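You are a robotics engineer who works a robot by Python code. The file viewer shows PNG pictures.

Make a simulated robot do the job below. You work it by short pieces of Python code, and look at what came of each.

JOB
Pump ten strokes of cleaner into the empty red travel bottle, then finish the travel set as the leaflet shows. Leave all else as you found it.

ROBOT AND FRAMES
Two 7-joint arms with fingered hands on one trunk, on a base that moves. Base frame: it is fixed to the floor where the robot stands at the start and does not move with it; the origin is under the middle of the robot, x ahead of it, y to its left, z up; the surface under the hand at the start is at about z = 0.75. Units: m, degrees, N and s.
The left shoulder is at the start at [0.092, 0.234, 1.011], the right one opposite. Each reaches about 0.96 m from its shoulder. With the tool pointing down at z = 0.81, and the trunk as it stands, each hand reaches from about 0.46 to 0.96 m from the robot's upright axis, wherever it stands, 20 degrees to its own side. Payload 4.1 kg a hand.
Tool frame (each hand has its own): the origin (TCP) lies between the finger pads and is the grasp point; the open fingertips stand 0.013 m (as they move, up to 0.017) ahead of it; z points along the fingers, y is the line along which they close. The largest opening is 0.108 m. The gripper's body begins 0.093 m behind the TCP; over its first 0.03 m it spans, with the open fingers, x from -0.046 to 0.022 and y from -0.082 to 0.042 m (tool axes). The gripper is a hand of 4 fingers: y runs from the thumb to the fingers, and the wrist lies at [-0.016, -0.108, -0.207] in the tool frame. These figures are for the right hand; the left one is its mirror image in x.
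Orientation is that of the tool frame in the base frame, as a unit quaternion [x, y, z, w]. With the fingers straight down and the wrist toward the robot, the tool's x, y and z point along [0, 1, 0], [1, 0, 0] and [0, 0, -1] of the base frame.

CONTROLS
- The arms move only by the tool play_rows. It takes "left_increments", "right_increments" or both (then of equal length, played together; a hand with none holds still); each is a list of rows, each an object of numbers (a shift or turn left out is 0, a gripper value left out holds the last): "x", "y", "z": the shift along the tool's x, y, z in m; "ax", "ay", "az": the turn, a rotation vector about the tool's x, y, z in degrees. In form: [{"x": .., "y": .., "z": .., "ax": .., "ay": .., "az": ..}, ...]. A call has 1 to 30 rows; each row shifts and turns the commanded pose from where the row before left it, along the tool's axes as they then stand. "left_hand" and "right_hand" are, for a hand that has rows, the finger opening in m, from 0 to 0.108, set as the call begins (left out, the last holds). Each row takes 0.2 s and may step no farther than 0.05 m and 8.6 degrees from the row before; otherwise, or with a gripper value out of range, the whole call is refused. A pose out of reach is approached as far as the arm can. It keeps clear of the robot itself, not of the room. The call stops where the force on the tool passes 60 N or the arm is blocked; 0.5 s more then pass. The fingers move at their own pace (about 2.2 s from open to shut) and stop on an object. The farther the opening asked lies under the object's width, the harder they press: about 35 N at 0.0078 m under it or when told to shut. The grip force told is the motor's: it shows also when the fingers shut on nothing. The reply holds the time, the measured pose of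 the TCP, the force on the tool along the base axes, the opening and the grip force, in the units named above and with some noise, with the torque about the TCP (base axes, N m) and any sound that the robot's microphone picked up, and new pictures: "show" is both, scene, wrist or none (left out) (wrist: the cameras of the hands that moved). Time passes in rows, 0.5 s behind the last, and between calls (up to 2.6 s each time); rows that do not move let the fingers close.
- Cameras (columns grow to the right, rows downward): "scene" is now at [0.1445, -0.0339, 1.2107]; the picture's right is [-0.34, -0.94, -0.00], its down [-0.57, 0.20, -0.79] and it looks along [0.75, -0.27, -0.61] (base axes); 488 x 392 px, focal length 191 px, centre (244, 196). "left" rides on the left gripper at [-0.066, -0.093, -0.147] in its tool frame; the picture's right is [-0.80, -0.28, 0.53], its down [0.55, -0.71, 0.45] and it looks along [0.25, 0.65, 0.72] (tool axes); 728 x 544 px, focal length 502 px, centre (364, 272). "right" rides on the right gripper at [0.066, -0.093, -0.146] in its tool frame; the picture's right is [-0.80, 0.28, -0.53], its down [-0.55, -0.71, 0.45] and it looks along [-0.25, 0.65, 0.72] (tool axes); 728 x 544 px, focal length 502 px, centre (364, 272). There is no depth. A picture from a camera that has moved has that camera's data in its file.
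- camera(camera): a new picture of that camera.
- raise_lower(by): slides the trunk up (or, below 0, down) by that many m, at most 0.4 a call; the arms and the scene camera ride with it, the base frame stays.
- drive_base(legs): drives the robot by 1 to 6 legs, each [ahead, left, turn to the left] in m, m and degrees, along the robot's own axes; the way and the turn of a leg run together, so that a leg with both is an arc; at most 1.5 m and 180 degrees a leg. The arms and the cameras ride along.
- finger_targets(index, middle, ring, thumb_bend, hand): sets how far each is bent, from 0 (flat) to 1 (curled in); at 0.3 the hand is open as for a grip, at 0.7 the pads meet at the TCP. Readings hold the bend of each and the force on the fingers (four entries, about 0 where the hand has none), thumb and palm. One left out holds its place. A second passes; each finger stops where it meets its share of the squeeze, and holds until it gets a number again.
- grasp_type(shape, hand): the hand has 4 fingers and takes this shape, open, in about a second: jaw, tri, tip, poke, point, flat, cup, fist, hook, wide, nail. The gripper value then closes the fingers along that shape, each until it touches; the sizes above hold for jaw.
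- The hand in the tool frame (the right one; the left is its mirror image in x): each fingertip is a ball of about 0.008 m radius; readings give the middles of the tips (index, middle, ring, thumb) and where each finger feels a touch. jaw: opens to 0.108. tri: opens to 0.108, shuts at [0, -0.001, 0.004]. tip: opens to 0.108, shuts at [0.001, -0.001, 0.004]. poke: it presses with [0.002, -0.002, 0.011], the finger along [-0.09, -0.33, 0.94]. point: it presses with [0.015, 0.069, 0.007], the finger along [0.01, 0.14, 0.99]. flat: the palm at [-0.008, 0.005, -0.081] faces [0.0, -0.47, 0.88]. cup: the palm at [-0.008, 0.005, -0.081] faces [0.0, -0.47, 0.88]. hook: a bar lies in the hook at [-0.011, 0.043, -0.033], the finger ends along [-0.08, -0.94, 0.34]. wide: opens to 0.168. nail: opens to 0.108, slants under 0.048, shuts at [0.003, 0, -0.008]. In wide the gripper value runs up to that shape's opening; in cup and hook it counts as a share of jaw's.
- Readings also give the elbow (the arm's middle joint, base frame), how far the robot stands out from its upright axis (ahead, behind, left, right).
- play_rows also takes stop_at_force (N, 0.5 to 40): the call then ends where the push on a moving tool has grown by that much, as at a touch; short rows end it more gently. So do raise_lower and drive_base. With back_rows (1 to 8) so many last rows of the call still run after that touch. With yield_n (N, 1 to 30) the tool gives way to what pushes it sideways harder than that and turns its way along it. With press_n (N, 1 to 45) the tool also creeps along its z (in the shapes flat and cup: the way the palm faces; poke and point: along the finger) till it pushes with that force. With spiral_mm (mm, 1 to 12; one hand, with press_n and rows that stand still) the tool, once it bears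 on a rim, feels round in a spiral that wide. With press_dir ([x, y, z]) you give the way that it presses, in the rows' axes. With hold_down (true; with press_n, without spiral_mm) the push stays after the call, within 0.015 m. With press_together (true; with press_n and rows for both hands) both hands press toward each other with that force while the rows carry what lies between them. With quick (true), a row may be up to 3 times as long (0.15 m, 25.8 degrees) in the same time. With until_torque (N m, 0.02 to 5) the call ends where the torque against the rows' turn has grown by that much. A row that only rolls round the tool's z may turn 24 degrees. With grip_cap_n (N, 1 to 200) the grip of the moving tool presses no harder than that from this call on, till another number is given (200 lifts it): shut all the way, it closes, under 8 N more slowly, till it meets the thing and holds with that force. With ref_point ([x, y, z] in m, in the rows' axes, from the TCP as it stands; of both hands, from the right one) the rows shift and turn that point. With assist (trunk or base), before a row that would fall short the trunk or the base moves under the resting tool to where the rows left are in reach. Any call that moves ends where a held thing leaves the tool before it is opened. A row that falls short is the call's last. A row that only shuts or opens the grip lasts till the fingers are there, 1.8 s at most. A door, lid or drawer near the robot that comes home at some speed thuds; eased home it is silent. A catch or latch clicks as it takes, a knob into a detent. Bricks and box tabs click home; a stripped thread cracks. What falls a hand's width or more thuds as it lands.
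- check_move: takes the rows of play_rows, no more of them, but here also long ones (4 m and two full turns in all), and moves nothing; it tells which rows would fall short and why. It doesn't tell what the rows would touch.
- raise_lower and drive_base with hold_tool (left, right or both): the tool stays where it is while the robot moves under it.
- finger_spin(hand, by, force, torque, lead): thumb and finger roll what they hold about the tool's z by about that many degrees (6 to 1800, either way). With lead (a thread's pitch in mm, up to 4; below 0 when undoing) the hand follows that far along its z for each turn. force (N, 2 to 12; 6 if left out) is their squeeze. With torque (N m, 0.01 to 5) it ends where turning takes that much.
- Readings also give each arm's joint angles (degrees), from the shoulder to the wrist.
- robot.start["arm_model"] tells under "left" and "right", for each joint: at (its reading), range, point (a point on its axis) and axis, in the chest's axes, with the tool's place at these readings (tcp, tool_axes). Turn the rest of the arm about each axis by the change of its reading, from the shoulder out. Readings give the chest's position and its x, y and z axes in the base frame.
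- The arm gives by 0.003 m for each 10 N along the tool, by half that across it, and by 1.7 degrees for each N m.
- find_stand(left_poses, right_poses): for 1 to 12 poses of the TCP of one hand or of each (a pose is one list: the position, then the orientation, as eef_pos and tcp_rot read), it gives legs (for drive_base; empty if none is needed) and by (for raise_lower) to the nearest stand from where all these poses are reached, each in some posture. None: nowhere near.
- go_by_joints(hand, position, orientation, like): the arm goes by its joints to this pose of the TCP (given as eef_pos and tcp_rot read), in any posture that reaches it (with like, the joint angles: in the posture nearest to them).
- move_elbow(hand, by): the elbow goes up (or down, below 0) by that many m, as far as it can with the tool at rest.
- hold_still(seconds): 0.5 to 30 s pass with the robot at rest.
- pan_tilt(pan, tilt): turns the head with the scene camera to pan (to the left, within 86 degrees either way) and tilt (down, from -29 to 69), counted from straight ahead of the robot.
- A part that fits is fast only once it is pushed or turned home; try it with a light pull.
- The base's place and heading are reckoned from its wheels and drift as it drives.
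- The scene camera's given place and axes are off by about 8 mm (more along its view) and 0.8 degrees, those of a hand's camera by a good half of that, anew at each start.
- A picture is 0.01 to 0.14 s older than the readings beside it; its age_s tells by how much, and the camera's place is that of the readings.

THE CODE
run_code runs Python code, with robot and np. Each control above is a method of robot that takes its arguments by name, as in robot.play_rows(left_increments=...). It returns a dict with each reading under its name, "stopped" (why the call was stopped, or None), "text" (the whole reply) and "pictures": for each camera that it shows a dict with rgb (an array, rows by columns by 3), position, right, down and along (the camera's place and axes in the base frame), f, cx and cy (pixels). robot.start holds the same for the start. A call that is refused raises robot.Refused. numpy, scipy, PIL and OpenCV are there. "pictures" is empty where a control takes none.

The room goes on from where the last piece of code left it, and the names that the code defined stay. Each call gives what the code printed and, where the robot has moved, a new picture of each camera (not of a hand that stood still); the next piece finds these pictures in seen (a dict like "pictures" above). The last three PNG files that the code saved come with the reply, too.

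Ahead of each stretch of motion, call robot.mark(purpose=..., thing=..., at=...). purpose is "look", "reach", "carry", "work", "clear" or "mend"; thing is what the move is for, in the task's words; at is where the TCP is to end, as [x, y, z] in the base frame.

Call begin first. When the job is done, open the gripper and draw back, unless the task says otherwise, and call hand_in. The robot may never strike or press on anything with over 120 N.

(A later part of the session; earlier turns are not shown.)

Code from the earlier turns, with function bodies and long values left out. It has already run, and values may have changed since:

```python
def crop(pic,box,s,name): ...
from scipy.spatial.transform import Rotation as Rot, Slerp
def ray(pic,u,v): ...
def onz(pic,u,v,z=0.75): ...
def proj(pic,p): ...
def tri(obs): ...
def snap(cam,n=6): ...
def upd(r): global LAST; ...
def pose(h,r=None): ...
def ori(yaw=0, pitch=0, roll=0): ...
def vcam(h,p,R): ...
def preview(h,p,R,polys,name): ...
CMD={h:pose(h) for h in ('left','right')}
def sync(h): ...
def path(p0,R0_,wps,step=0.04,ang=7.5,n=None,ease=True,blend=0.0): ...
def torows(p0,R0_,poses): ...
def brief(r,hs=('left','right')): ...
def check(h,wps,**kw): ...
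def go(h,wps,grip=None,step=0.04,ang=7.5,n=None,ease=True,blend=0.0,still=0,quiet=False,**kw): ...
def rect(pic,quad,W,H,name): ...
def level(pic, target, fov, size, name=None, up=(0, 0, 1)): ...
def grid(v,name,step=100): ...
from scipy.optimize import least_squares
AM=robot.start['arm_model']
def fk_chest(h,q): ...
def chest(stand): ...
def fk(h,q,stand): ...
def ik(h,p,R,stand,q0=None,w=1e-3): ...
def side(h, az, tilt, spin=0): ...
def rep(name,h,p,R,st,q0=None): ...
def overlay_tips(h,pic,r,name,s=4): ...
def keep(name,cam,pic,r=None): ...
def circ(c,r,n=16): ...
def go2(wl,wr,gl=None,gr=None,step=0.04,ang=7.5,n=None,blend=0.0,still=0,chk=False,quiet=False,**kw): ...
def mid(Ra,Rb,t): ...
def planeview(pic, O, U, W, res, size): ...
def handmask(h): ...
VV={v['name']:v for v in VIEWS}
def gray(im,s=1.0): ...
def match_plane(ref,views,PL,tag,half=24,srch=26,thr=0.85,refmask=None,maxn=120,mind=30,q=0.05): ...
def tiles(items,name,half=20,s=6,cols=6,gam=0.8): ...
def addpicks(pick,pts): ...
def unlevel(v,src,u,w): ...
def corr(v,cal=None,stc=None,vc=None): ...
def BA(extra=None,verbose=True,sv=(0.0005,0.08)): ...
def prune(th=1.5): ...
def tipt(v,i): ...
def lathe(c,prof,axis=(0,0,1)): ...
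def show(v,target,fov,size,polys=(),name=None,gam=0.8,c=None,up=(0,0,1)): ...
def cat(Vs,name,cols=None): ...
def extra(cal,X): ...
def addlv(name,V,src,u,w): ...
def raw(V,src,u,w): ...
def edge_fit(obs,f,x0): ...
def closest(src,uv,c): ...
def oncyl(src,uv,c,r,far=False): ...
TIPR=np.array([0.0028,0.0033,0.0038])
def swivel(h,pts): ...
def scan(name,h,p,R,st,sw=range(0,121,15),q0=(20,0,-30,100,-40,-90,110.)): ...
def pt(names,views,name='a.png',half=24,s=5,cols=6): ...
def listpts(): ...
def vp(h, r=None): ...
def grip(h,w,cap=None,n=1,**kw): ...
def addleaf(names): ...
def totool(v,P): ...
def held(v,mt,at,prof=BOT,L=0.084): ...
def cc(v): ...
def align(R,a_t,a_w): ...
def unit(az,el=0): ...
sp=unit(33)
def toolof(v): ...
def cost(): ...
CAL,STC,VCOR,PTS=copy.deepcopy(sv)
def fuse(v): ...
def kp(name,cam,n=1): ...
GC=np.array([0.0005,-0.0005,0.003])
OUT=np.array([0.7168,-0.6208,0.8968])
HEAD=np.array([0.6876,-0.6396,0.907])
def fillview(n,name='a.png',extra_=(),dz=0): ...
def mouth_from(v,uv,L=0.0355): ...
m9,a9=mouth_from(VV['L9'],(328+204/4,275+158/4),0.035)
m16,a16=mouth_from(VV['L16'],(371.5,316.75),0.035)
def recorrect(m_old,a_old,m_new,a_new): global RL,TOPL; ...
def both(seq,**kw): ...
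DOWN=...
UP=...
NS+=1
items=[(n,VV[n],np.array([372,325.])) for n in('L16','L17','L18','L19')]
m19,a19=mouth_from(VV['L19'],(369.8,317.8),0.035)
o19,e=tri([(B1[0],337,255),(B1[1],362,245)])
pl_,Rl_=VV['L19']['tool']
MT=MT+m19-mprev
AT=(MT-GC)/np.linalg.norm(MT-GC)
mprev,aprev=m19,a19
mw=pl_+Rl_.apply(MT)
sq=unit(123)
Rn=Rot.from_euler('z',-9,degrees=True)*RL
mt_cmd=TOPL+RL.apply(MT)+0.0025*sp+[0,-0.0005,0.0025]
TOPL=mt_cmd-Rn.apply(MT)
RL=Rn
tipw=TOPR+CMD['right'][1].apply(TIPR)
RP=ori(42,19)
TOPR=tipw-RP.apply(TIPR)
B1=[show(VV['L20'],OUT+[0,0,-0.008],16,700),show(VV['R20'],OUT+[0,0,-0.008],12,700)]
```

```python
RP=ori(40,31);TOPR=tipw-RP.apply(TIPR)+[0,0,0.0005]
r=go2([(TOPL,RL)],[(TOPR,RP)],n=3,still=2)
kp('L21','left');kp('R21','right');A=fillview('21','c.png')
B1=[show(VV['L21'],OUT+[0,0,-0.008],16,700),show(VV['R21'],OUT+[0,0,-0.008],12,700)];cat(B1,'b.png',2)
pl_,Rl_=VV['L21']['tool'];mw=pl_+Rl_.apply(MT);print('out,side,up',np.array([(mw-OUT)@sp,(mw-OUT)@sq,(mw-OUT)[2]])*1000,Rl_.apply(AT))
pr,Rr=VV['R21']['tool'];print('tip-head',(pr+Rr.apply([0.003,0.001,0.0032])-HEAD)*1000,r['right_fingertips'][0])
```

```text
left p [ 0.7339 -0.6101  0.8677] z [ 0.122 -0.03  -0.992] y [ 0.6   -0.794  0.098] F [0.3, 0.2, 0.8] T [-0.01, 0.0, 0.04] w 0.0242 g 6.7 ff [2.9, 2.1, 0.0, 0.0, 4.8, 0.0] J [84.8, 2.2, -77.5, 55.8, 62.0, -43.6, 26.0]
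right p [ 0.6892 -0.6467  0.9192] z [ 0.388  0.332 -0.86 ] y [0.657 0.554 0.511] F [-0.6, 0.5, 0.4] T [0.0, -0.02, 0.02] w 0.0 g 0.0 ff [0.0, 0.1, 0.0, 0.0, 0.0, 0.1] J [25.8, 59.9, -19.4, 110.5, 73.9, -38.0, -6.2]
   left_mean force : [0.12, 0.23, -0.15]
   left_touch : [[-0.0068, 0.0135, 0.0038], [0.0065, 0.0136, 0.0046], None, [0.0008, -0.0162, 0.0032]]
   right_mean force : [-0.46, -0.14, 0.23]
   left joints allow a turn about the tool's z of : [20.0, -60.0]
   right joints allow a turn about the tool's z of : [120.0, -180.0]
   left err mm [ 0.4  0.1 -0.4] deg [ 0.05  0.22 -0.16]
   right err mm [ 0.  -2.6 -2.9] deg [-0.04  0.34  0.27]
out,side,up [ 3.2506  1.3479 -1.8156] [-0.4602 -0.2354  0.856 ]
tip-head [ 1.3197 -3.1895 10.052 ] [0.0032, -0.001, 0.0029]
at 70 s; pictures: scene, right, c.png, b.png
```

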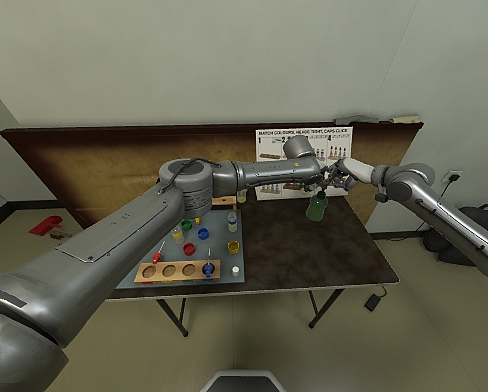

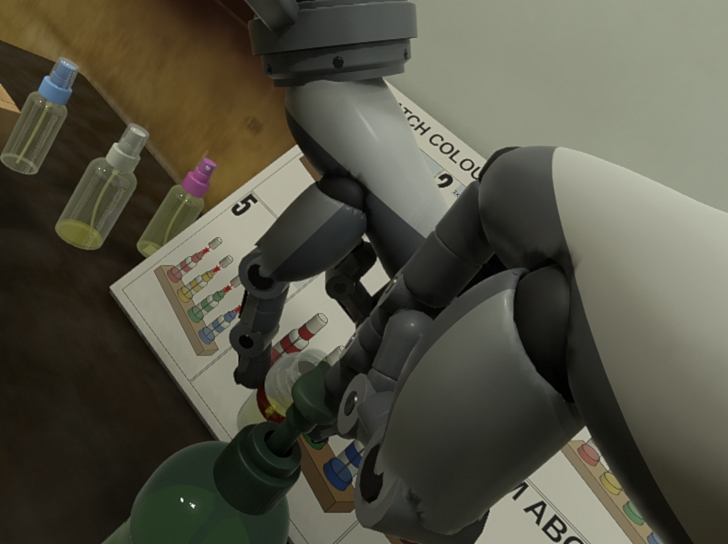

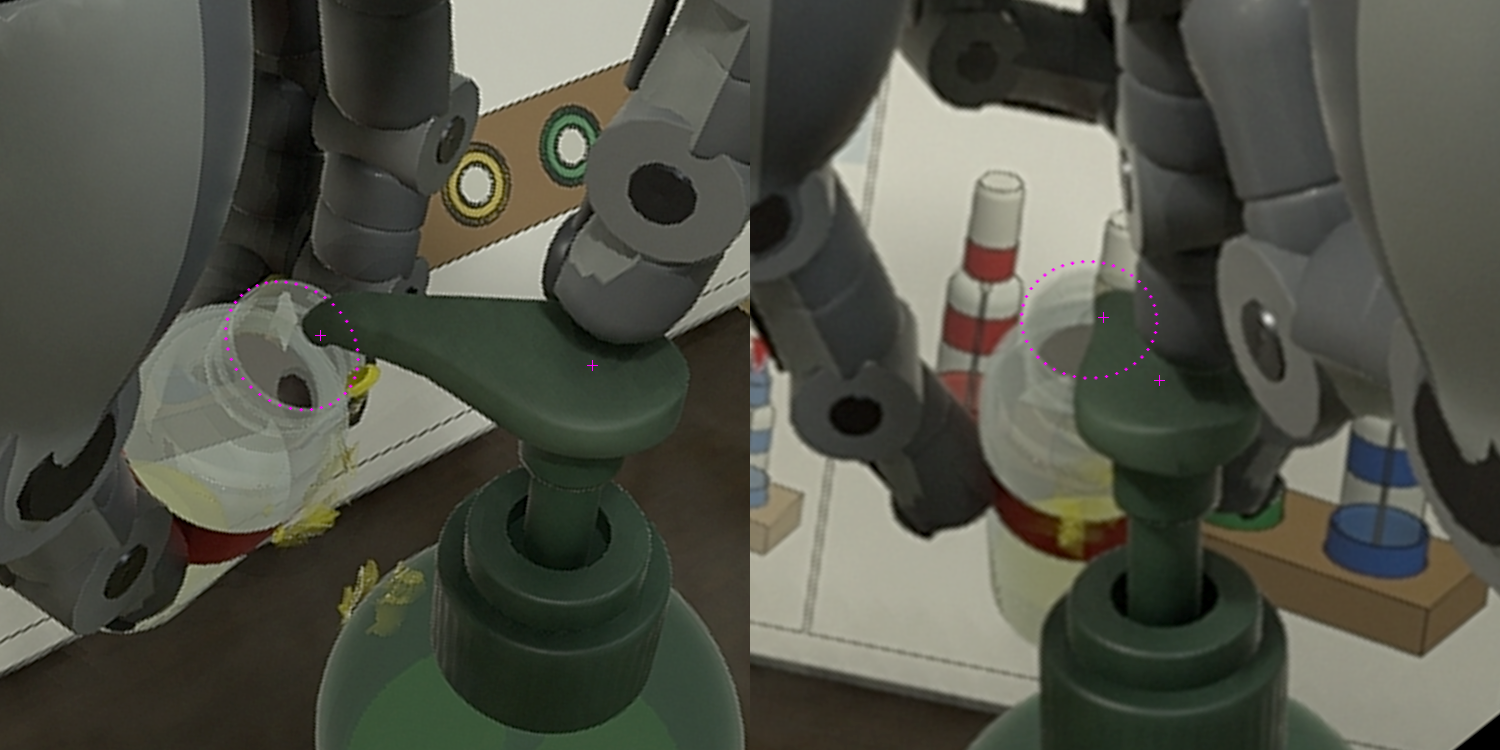

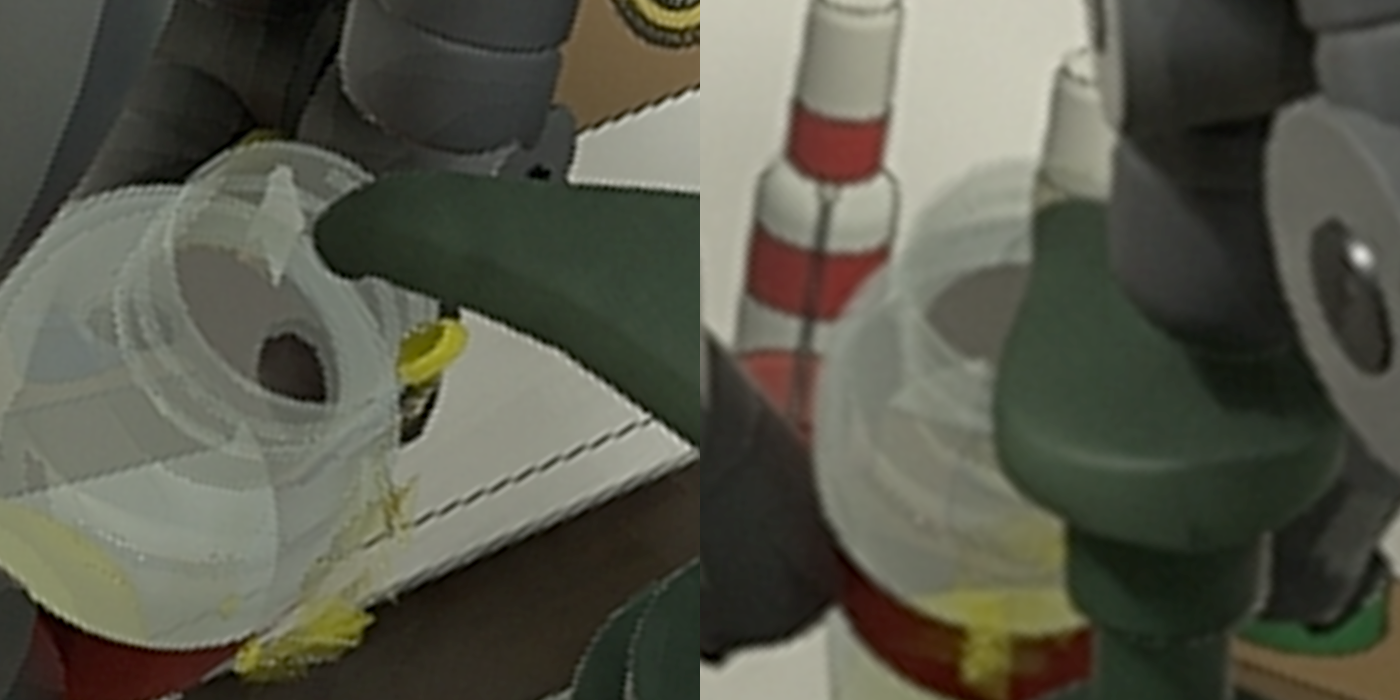

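```python
TOPL=TOPL-0.002*sq-0.0005*sp+[0,0,-0.001];TOPR=TOPR+[-0.0013,0.0028,0]
Z=[0,0,0]
def stroke_rows():
    rz=[-0.002,-0.009,-0.013,-0.017,-0.0205,-0.024,-0.027,-0.030,-0.0335,-0.0355]
    lz=[0,0,-0.0015,-0.004,-0.0065,-0.009,-0.0113,-0.0133,-0.0145,-0.015]
    return [([0.0005*a/-0.015,-0.0008*a/-0.015,a],[-0.0018*b/-0.035,0,b]) for a,b in zip(lz,rz)]
DOWN=stroke_rows()
UP=[([0.0005,-0.0007,-0.014],[-0.0012,0,-0.023]),([0.0003,-0.0004,-0.008],[-0.0005,0,-0.009]),([0,0,-0.002],Z),(Z,Z)]
robot.mark(purpose='work',thing='pump head of the cleaner dispenser, strokes 4 to 10',at=(TOPR-[0,0,0.02]).tolist())
r=both(DOWN);NS+=1;print(r['right_fingertips'][0],r.get('right_touch'))
kp('L22','left');kp('R22','right');A=fillview('22','a.png',dz=-0.0135)
def rel(n,dz):
    pl_,Rl_=VV['L'+n]['tool'];d=pl_+Rl_.apply(MT)-OUT-[0,0,dz];pr,Rr=VV['R'+n]['tool']
    print(n,'mouth out,side,up',(np.array([d@sp,d@sq,d[2]])*1000).round(1),'tip-head',((pr+Rr.apply([0.003,0.001,0.0032])-HEAD)*1000).round(1))
rel('22',-0.0137)
```

```text
73.7 None L [0.735, -0.6139, 0.8519] [-0.2, 0.2, -0.2] 0.0253 6.2 R [0.6852, -0.6427, 0.8993] [1.4, -2.4, 27.3] 26.6 {}
[0.0026, 0.0016, 0.004] [[0.0018, 0.0, 0.0086], None, None, None]
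22 mouth out,side,up [ 2.2 -2.2 -4. ] tip-head [-1.9  1.4 -8.9]
at 74 s; pictures: scene, right, left, a.png
```

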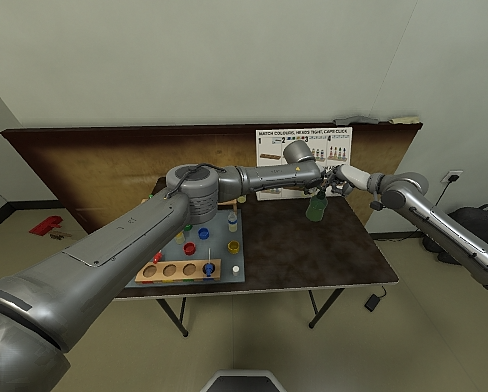

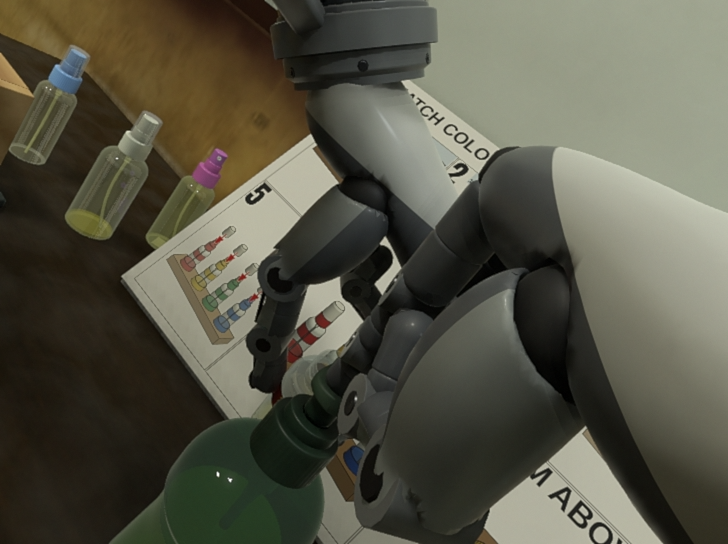

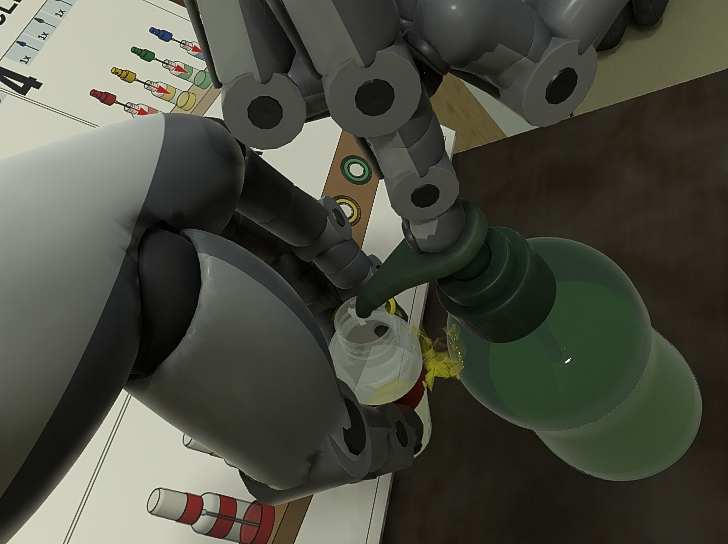

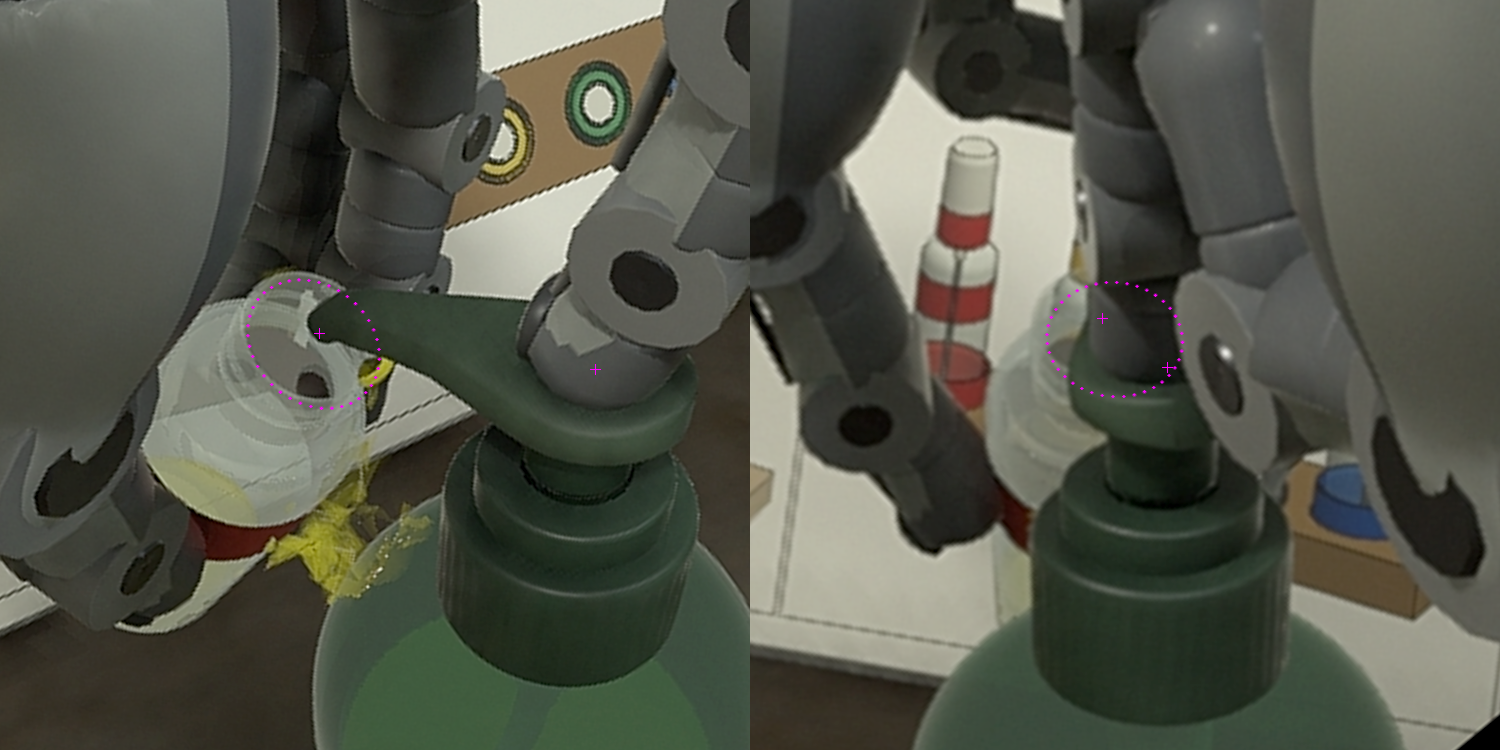

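```python
r=both(UP)
kp('L23','left');kp('R23','right');rel('23',0)
tg=OUT+[0,0,-0.035]
cat([show(VV[n],tg,36,700) for n in('L21','L23')]+[show(VV[n],tg,26,700) for n in('R21','R23')],'a.png',2)
```

```text
76.0 None L [0.735, -0.6111, 0.8658] [-0.4, -0.3, -0.5] 0.0253 6.1 R [0.6878, -0.6409, 0.92] [1.0, -0.3, 0.1] 0.0 {}
23 mouth out,side,up [ 3.5 -0.4 -4. ] tip-head [ 0.   2.7 11.4]
at 76 s; pictures: scene, right, left, a.png
```

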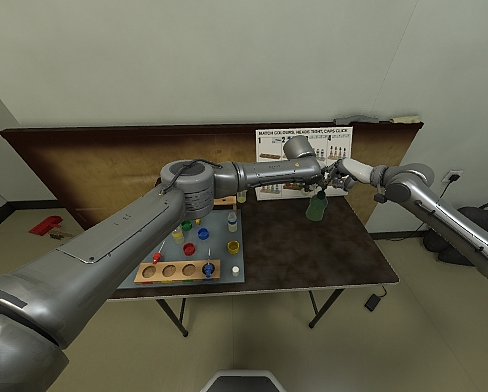

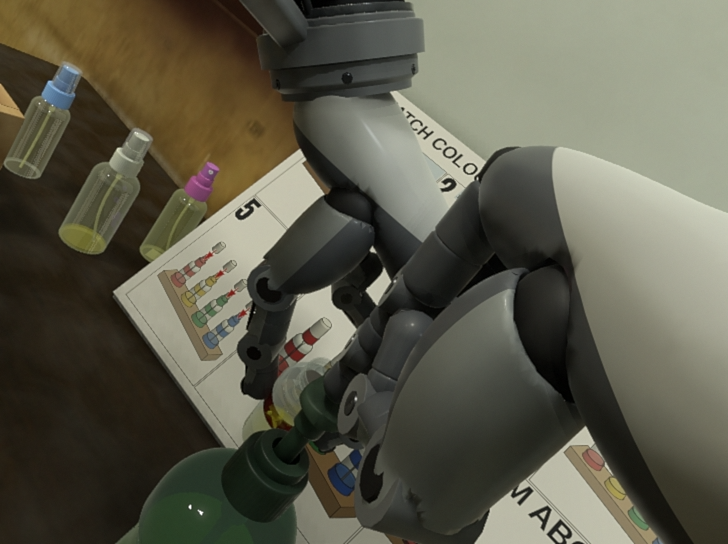

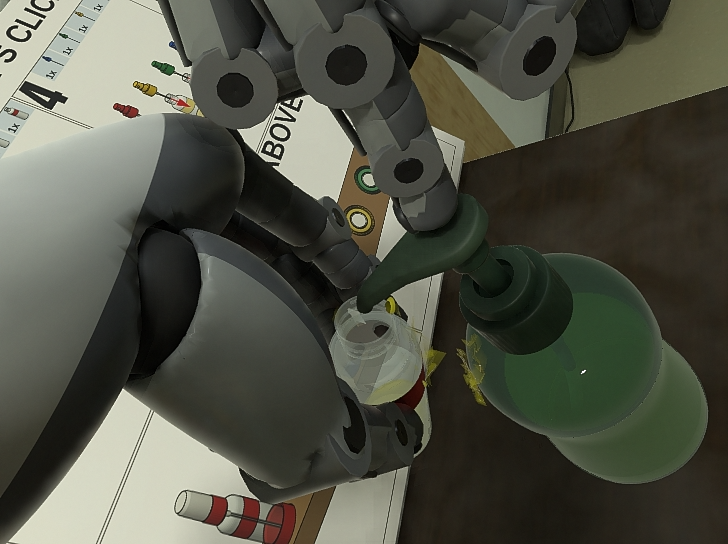

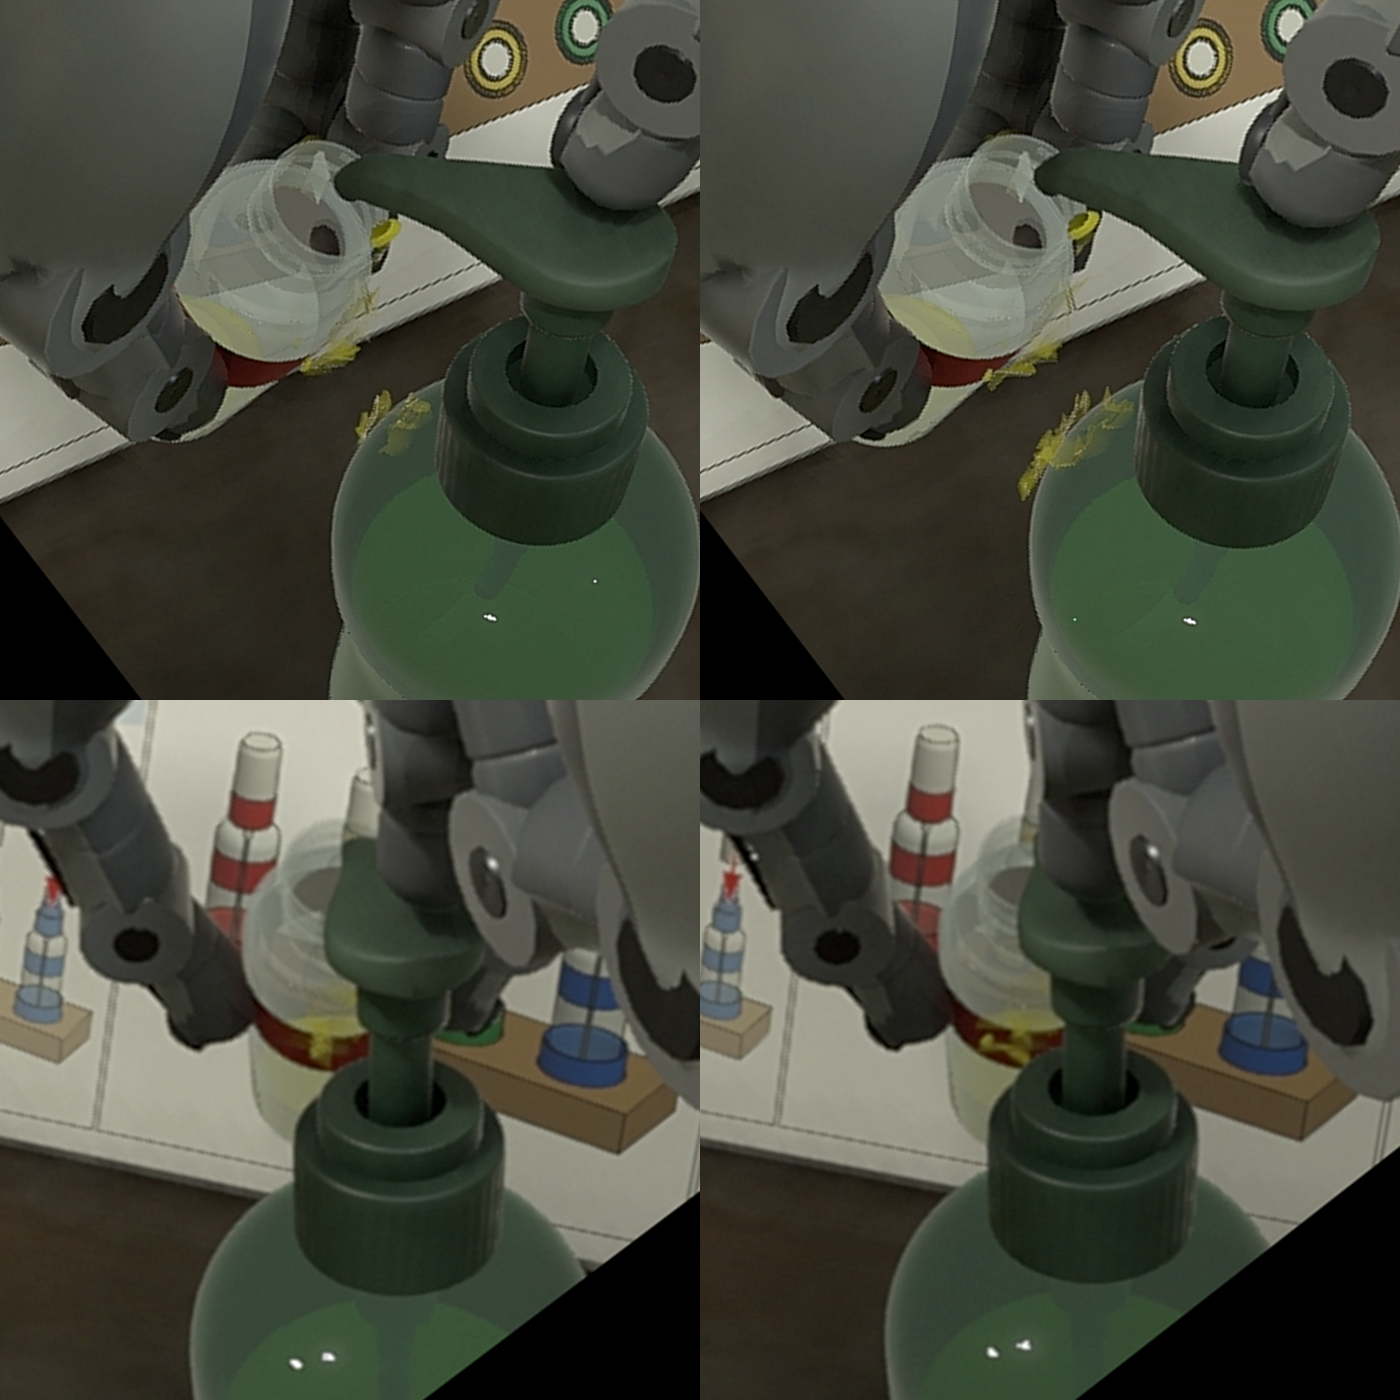

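```python
TOPR=TOPR-0.0012*sq+0.0005*sp
def stroke_rows():
    rz=[-0.008,-0.0125,-0.017,-0.0205,-0.024,-0.027,-0.030,-0.033,-0.0352]
    lz=[0,-0.0012,-0.004,-0.0065,-0.009,-0.0113,-0.0133,-0.0145,-0.015]
    return [([0.0005*a/-0.015,0.0005*a/-0.015,a],[-0.0012*b/-0.035,0.0004*b/-0.035,b]) for a,b in zip(lz,rz)]
DOWN=stroke_rows()
UP=[([0.0005,0.0004,-0.014],[-0.0008,0,-0.023]),([0.0003,0.0002,-0.008],[-0.0003,0,-0.009]),([0,0,-0.002],Z),(Z,Z)]
T=[]
for i in range(3):
    r=both(DOWN);NS+=1;n=f'd{NS}';kp('L'+n,'left');kp('R'+n,'right');rel(n,-0.0137);T.append(show(VV['L'+n],OUT+[-0.008,-0.005,-0.03],36,500))
    ok=r['right_ft_force'][2]>23 and np.hypot(*r['left_ft_force'][:2])<2 and not r['stopped']
    r=both(UP);n=f'u{NS}';kp('L'+n,'left');kp('R'+n,'right');rel(n,0);T.append(show(VV['L'+n],OUT+[-0.008,-0.005,-0.03],36,500))
    if not ok: print('check!');break
cat(T[0::2]+T[1::2],'a.png',3);print('strokes',NS)
```

```text
79.4 None L [0.7338, -0.6117, 0.8507] [-0.8, 0.5, -1.0] 0.0253 6.1 R [0.6862, -0.643, 0.8986] [-3.2, -0.4, 27.7] 27.0 {}
d5 mouth out,side,up [ 2.6 -0.7 -5.5] tip-head [-1.4  1.  -9.4]
81.5 None L [0.7342, -0.6133, 0.8664] [-0.1, 0.4, 0.6] 0.0253 6.2 R [0.6896, -0.6438, 0.9186] [-0.2, -0.5, 0.2] 0.0 {}
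u5 mouth out,side,up [ 3.  -1.8 -2.6] tip-head [ 1.6 -0.5  9.7]
84.5 None L [0.7336, -0.6112, 0.8511] [0.1, 0.1, -0.5] 0.0253 6.3 R [0.687, -0.6447, 0.9] [-0.4, -1.9, 25.9] 26.3 {}
d6 mouth out,side,up [ 2.8  0.4 -4.3] tip-head [-0.7 -0.4 -9. ]
86.5 None L [0.7345, -0.6114, 0.8662] [-0.5, 0.0, 0.2] 0.0253 6.2 R [0.6884, -0.6429, 0.9182] [-1.7, 0.4, 0.4] 0.0 {}
u6 mouth out,side,up [ 3.3 -0.3 -3.2] tip-head [ 0.8 -0.1  9.2]
89.3 None L [0.7345, -0.6117, 0.8518] [0.8, -0.2, -0.2] 0.0261 6.5 R [0.6876, -0.644, 0.8986] [-1.9, -2.1, 26.8] 26.4 {}
d7 mouth out,side,up [ 2.9 -0.8 -4. ] tip-head [ -0.7   0.6 -10.1]
91.3 None L [0.7345, -0.6122, 0.8663] [-1.3, 0.0, 0.3] 0.0261 5.7 R [0.6874, -0.6427, 0.9181] [0.3, -0.1, -0.8] 0.1 {}
u7 mouth out,side,up [ 3.1 -0.7 -3.1] tip-head [-0.  -0.2  9.5]
strokes 7
at 91 s; pictures: scene, a.png
```

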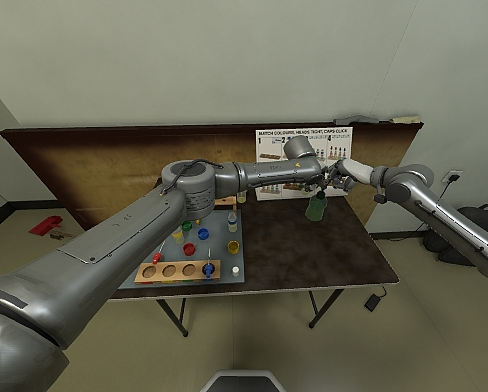

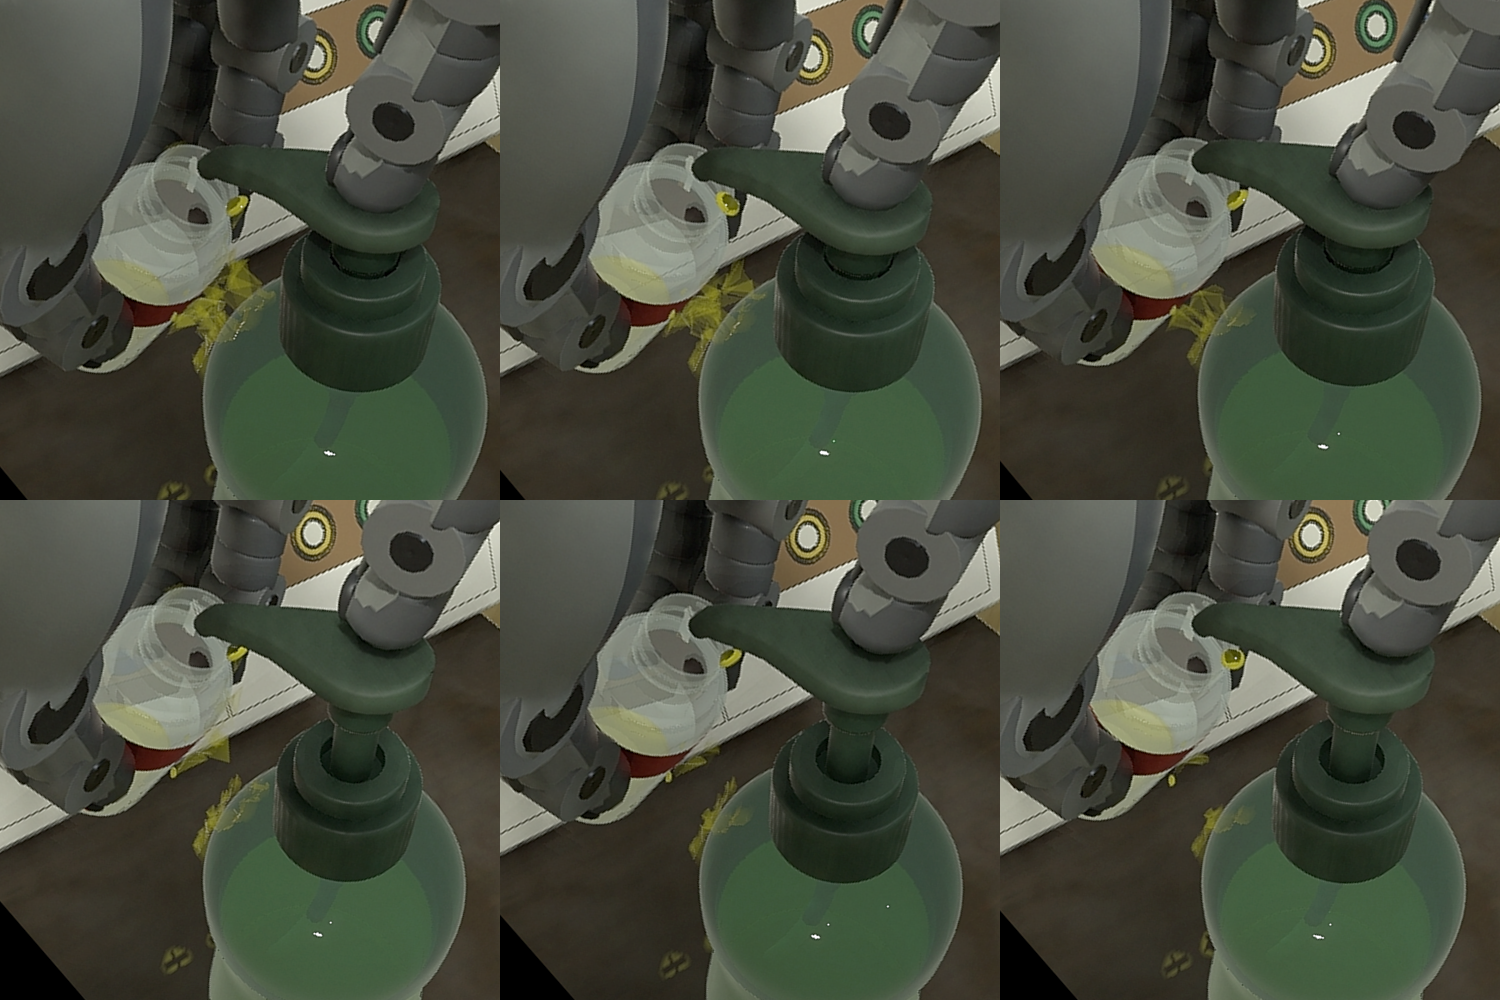

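```python
T=[]
for i in range(3):
    r=both(DOWN);NS+=1;n=f'd{NS}';kp('L'+n,'left');kp('R'+n,'right');rel(n,-0.0137);T.append(show(VV['L'+n],OUT+[-0.008,-0.005,-0.04],42,500))
    ok=r['right_ft_force'][2]>23 and np.hypot(*r['left_ft_force'][:2])<2 and not r['stopped']
    r=both(UP);n=f'u{NS}';kp('L'+n,'left');kp('R'+n,'right');rel(n,0);T.append(show(VV['L'+n],OUT+[-0.008,-0.005,-0.04],42,500))
    if not ok: print('check!');break
cat(T[0::2]+T[1::2],'a.png',3);print('strokes',NS)
cat([show(VV['R'+n],OUT+[0,0,-0.04],26,700),show(VV['L'+n],OUT+[0.01,0.01,-0.03],30,700)],'b.png')
```

```text
94.3 None L [0.7359, -0.6113, 0.851] [-0.2, -0.5, -0.7] 0.0265 5.7 R [0.6874, -0.6438, 0.899] [-1.9, -2.7, 26.8] 26.4 {}
d8 mouth out,side,up [ 3.6 -1.1 -4.4] tip-head [-0.8  0.  -9.6]
96.3 None L [0.7349, -0.6112, 0.8663] [0.0, -0.3, -0.7] 0.0266 5.7 R [0.6875, -0.644, 0.92] [-0.9, -0.2, 0.5] 0.1 {}
u8 mouth out,side,up [ 3.7 -0.2 -3.8] tip-head [ 0.4  0.2 10.8]
99.1 None L [0.7341, -0.6123, 0.8511] [-0.5, -0.6, -0.2] 0.0266 5.5 R [0.6866, -0.6429, 0.8993] [-0.7, -0.7, 26.6] 27.2 {}
d9 mouth out,side,up [ 2.4 -0.7 -4.2] tip-head [-0.6  1.4 -9.4]
101.2 None L [0.7341, -0.6111, 0.865] [0.1, -0.1, -0.8] 0.0244 6.0 R [0.6897, -0.6441, 0.9188] [0.5, -0.7, 1.0] 0.0 {}
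u9 mouth out,side,up [ 2.9 -0.2 -3.3] tip-head [ 1.6 -0.5 10.2]
104.2 None L [0.7354, -0.6132, 0.8505] [1.4, 0.1, 0.6] 0.0244 6.2 R [0.6865, -0.6443, 0.9] [0.7, -2.5, 29.5] 29.3 {}
d10 mouth out,side,up [ 2.9 -1.8 -5.4] tip-head [-1.1 -0.2 -8.8]
105.7 None L [0.7363, -0.6138, 0.8667] [0.2, 0.6, -0.6] 0.0244 6.2 R [0.6867, -0.642, 0.9192] [0.0, -1.1, 0.3] 0.0 {}
u10 mouth out,side,up [ 3.1 -3.1 -2.8] tip-head [-0.6  0.6 10.8]
strokes 10
at 106 s; pictures: scene, a.png, b.png
```

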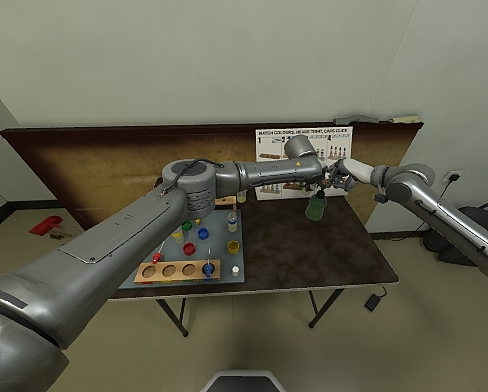

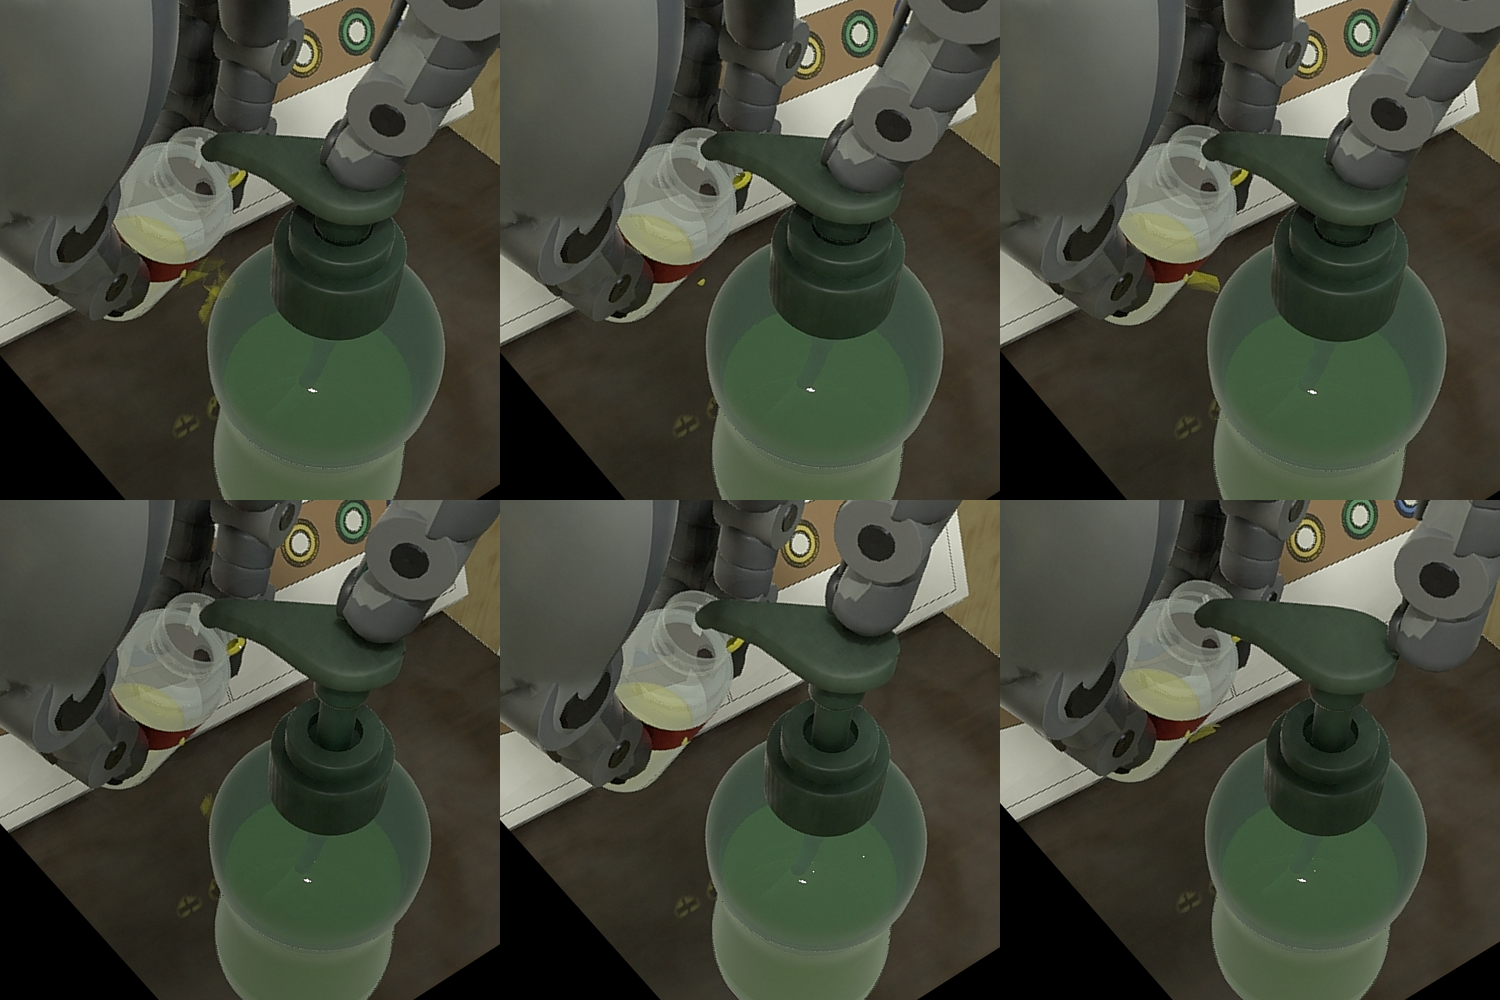

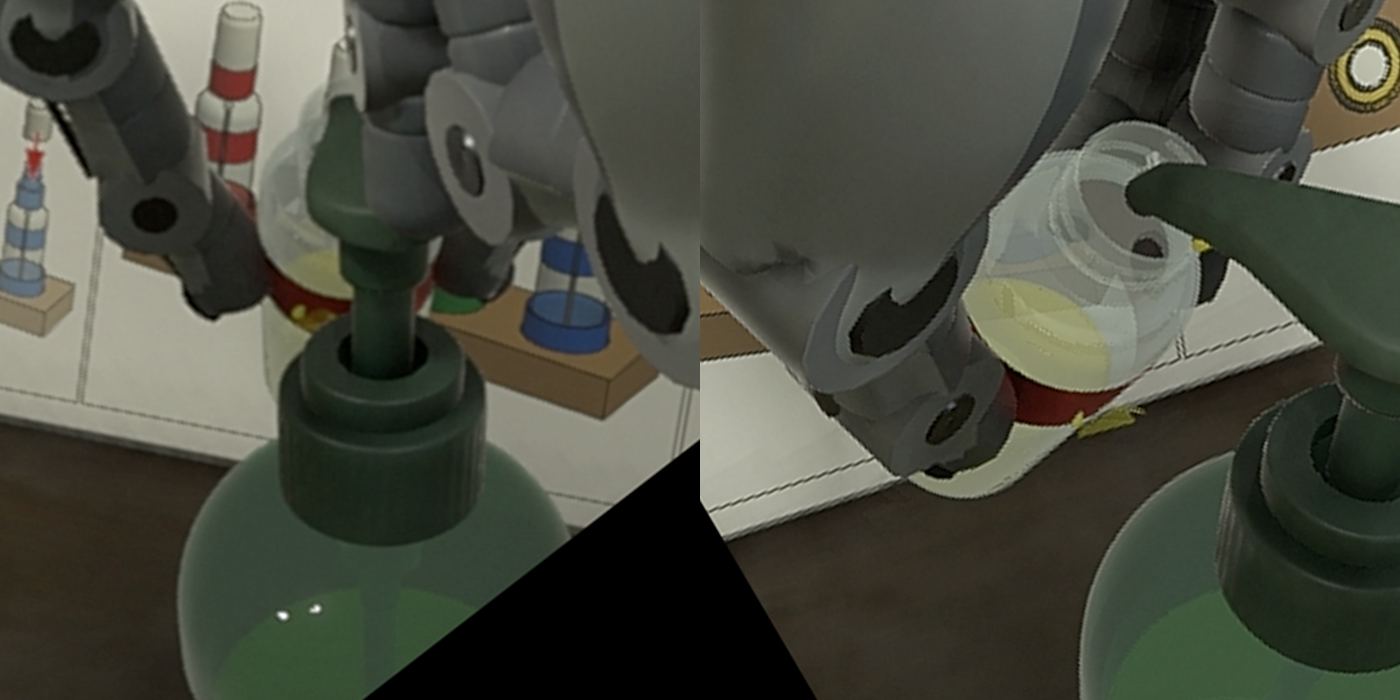

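```python
items=[(n,VV[n],np.array([366,325.])) for n in('L21','Lu7','Ld10','Lu10')]
pick=tiles(items,'a.png',half=50,s=5,cols=2,gam=0.9)
def best(h,p,R,st,sw=range(0,121,15)):
    rg=np.array(AM[h]['range'],float);out=[]
    q=ik(h,np.array(p),R,st,[40,20,-50,100,10,-80,60.])[0]
    for t in sw:
        def f(q):
            a,A,pts=fk(h,q,st);return np.r_[(a-p)*10,Rot.from_matrix(A@R.as_matrix().T).as_rotvec()*2,(swivel(h,pts)-t)/50]
        s=least_squares(f,q,x_scale=50,max_nfev=30);q=s.x.copy()
        mg=np.minimum(q-rg[:,0],rg[:,1]-q)
        if s.cost<1e-6: out.append((mg.min(),t,mg.argmin()+1))
    if not out: return 'x'
    b=max(out);ok=[t for m,t,j in out if m>0]
    return f'{b[0]:.0f}@{b[1]}j{b[2]}[{min(ok) if ok else ""}-{max(ok) if ok else ""}]'
def tiltR(yaw,tilt):
    # closing line level along azimuth yaw; tilt>0 swings the fingers toward the azimuth yaw-90
    return Rot.from_rotvec(unit(yaw)*np.radians(-tilt))*ori(yaw)
print(tiltR(90,45).apply([0,0,1]))
for st in [(-0.12,-0.16,0,0.143),(-0.12,-0.22,0,0.143),(-0.08,-0.25,0,0.143)]:
    print(st)
    print(' holdL',[best('left',[0.432,y,0.82],side('left',-12,55),st) for y in(-0.06,-0.24)])
    print(' topR',[best('right',p,ori(10),st) for p in([0.43,-0.06,0.78],[0.43,-0.06,0.96],[0.438,-0.24,0.78],[0.438,-0.24,0.96],[0.673,0,0.93])])
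    print(' topL',[best('left',p,ori(-10),st) for p in([0.43,-0.06,0.78],[0.43,-0.06,0.96],[0.438,-0.24,0.9],[0.673,0,0.93])])
    print(' lyingR ii',[best('right',p,tiltR(90,45),st) for p in([0.435,-0.24,0.79],[0.48,-0.06,0.78],[0.65,-0.17,0.77])])
    print(' lyingR i',[best('right',p,side('right',0,45),st) for p in([0.435,-0.24,0.79],[0.48,-0.06,0.78],[0.65,-0.17,0.77])])
    print(' lyingL i',[best('left',p,side('left',0,45),st) for p in([0.435,-0.24,0.79],[0.48,-0.06,0.78],[0.65,-0.17,0.77])])
```

```text
[ 0.7071 -0.     -0.7071]
(-0.12, -0.16, 0, 0.143)
 holdL ['21@0j2[0-30]', '6@0j2[0-15]']
 topR ['33@90j4[0-120]', '24@90j6[60-120]', '22@45j4[0-120]', '9@60j6[60-120]', '31@105j2[0-120]']
 topL ['19@30j6[0-120]', '7@60j4[60-120]', '24@90j4[0-120]', '55@90j4[0-120]']
 lyingR ii ['22@120j3[0-120]', '38@90j4[0-120]', '58@90j3[0-105]']
 lyingR i ['9@0j6[0-0]', '0@15j6[15-15]', '13@30j7[0-45]']
 lyingL i ['1@0j2[0-0]', '15@0j2[0-15]', '11@30j7[0-45]']
(-0.12, -0.22, 0, 0.143)
 holdL ['23@0j2[0-45]', '12@0j2[0-15]']
 topR ['36@105j2[0-120]', '32@105j4[45-120]', '24@60j4[0-120]', '13@75j4[60-120]', 'x']
 topL ['18@15j6[0-120]', '5@60j4[45-120]', '18@75j4[0-120]', '54@90j4[0-120]']
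 lyingR ii ['24@105j4[0-120]', '45@90j4[0-120]', '52@90j2[0-105]']
 lyingR i ['6@0j6[0-0]', '-2@30j6[-]', '6@15j2[0-45]']
 lyingL i ['5@0j6[0-0]', '18@0j2[0-30]', '16@30j7[0-45]']
(-0.08, -0.25, 0, 0.143)
 holdL ['19@0j4[0-45]', '16@0j6[0-15]']
 topR ['31@105j2[0-120]', '31@105j4[60-120]', '20@75j4[0-120]', '9@75j4[60-120]', '17@105j2[0-120]']
 topL ['13@0j4[0-120]', '-2@45j4[-]', '9@75j4[45-120]', '46@75j4[0-120]']
 lyingR ii ['19@105j4[0-120]', '40@90j2[0-120]', '51@90j2[0-120]']
 lyingR i ['1@0j6[0-0]', '-5@30j6[-]', '5@30j7[15-30]']
 lyingL i ['2@0j6[0-0]', '19@0j6[0-30]', '19@15j6[0-45]']
at 106 s; pictures: a.png
```

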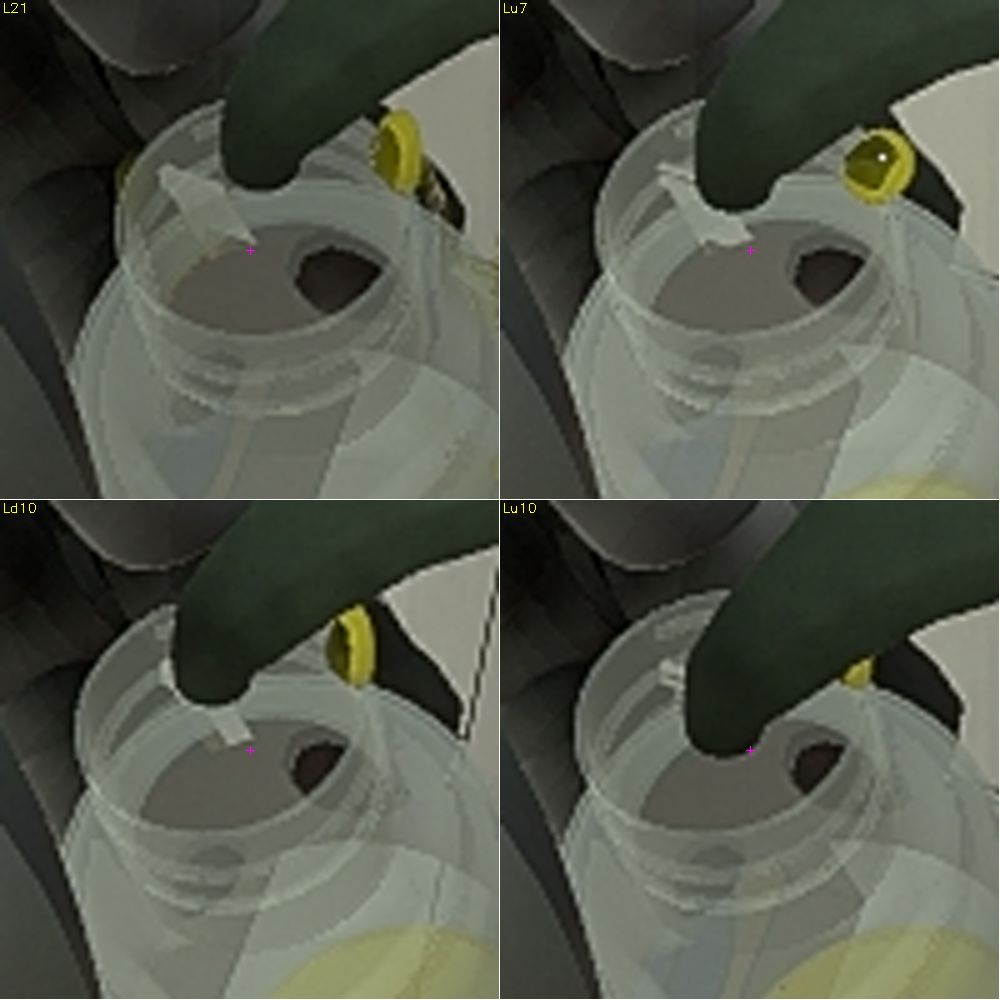

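```python
m,a=mouth_from(VV['Lu10'],(361,317.4),0.035);MT=MT+m-mprev;AT=(MT-GC)/np.linalg.norm(MT-GC);mprev=m;print(MT,AT,np.degrees(np.arccos(-AT[2])))
UPW=np.array([0,0,1.])
def upr(az): return align(side('left',az,20),AT,UPW)
pl0,Rl0=CMD['left'];pr0,Rr0=CMD['right']
wl=[(pl0+0.022*sp+[0,0.005,-0.006],Rl0),(pl0+[0.015,0.07,0.02],mid(Rl0,upr(-125),0.6)),([0.70,-0.40,0.96],upr(-105)),([0.66,-0.20,0.98],upr(-80)),([0.64,0.015,0.97],upr(-60))]
RV=tiltR(50,0)
hold=[circ(PTS[k],0.02) for k in('hred','hyel','hgrn','hblu','cred','cblu','cyel')]
for nm,p,R in(('a.png',[0.43,-0.28,0.93],ori(40,-15)),('b.png',[0.42,-0.27,0.90],tiltR(60,10)),('c.png',[0.46,-0.30,0.93],ori(20,-20))): preview('right',p,R,hold,nm)
```

```text
[-0.0127  0.0005 -0.0298] [-0.3741  0.0284 -0.9269] 22.037241967934737
at 106 s; pictures: a.png, b.png, c.png
```

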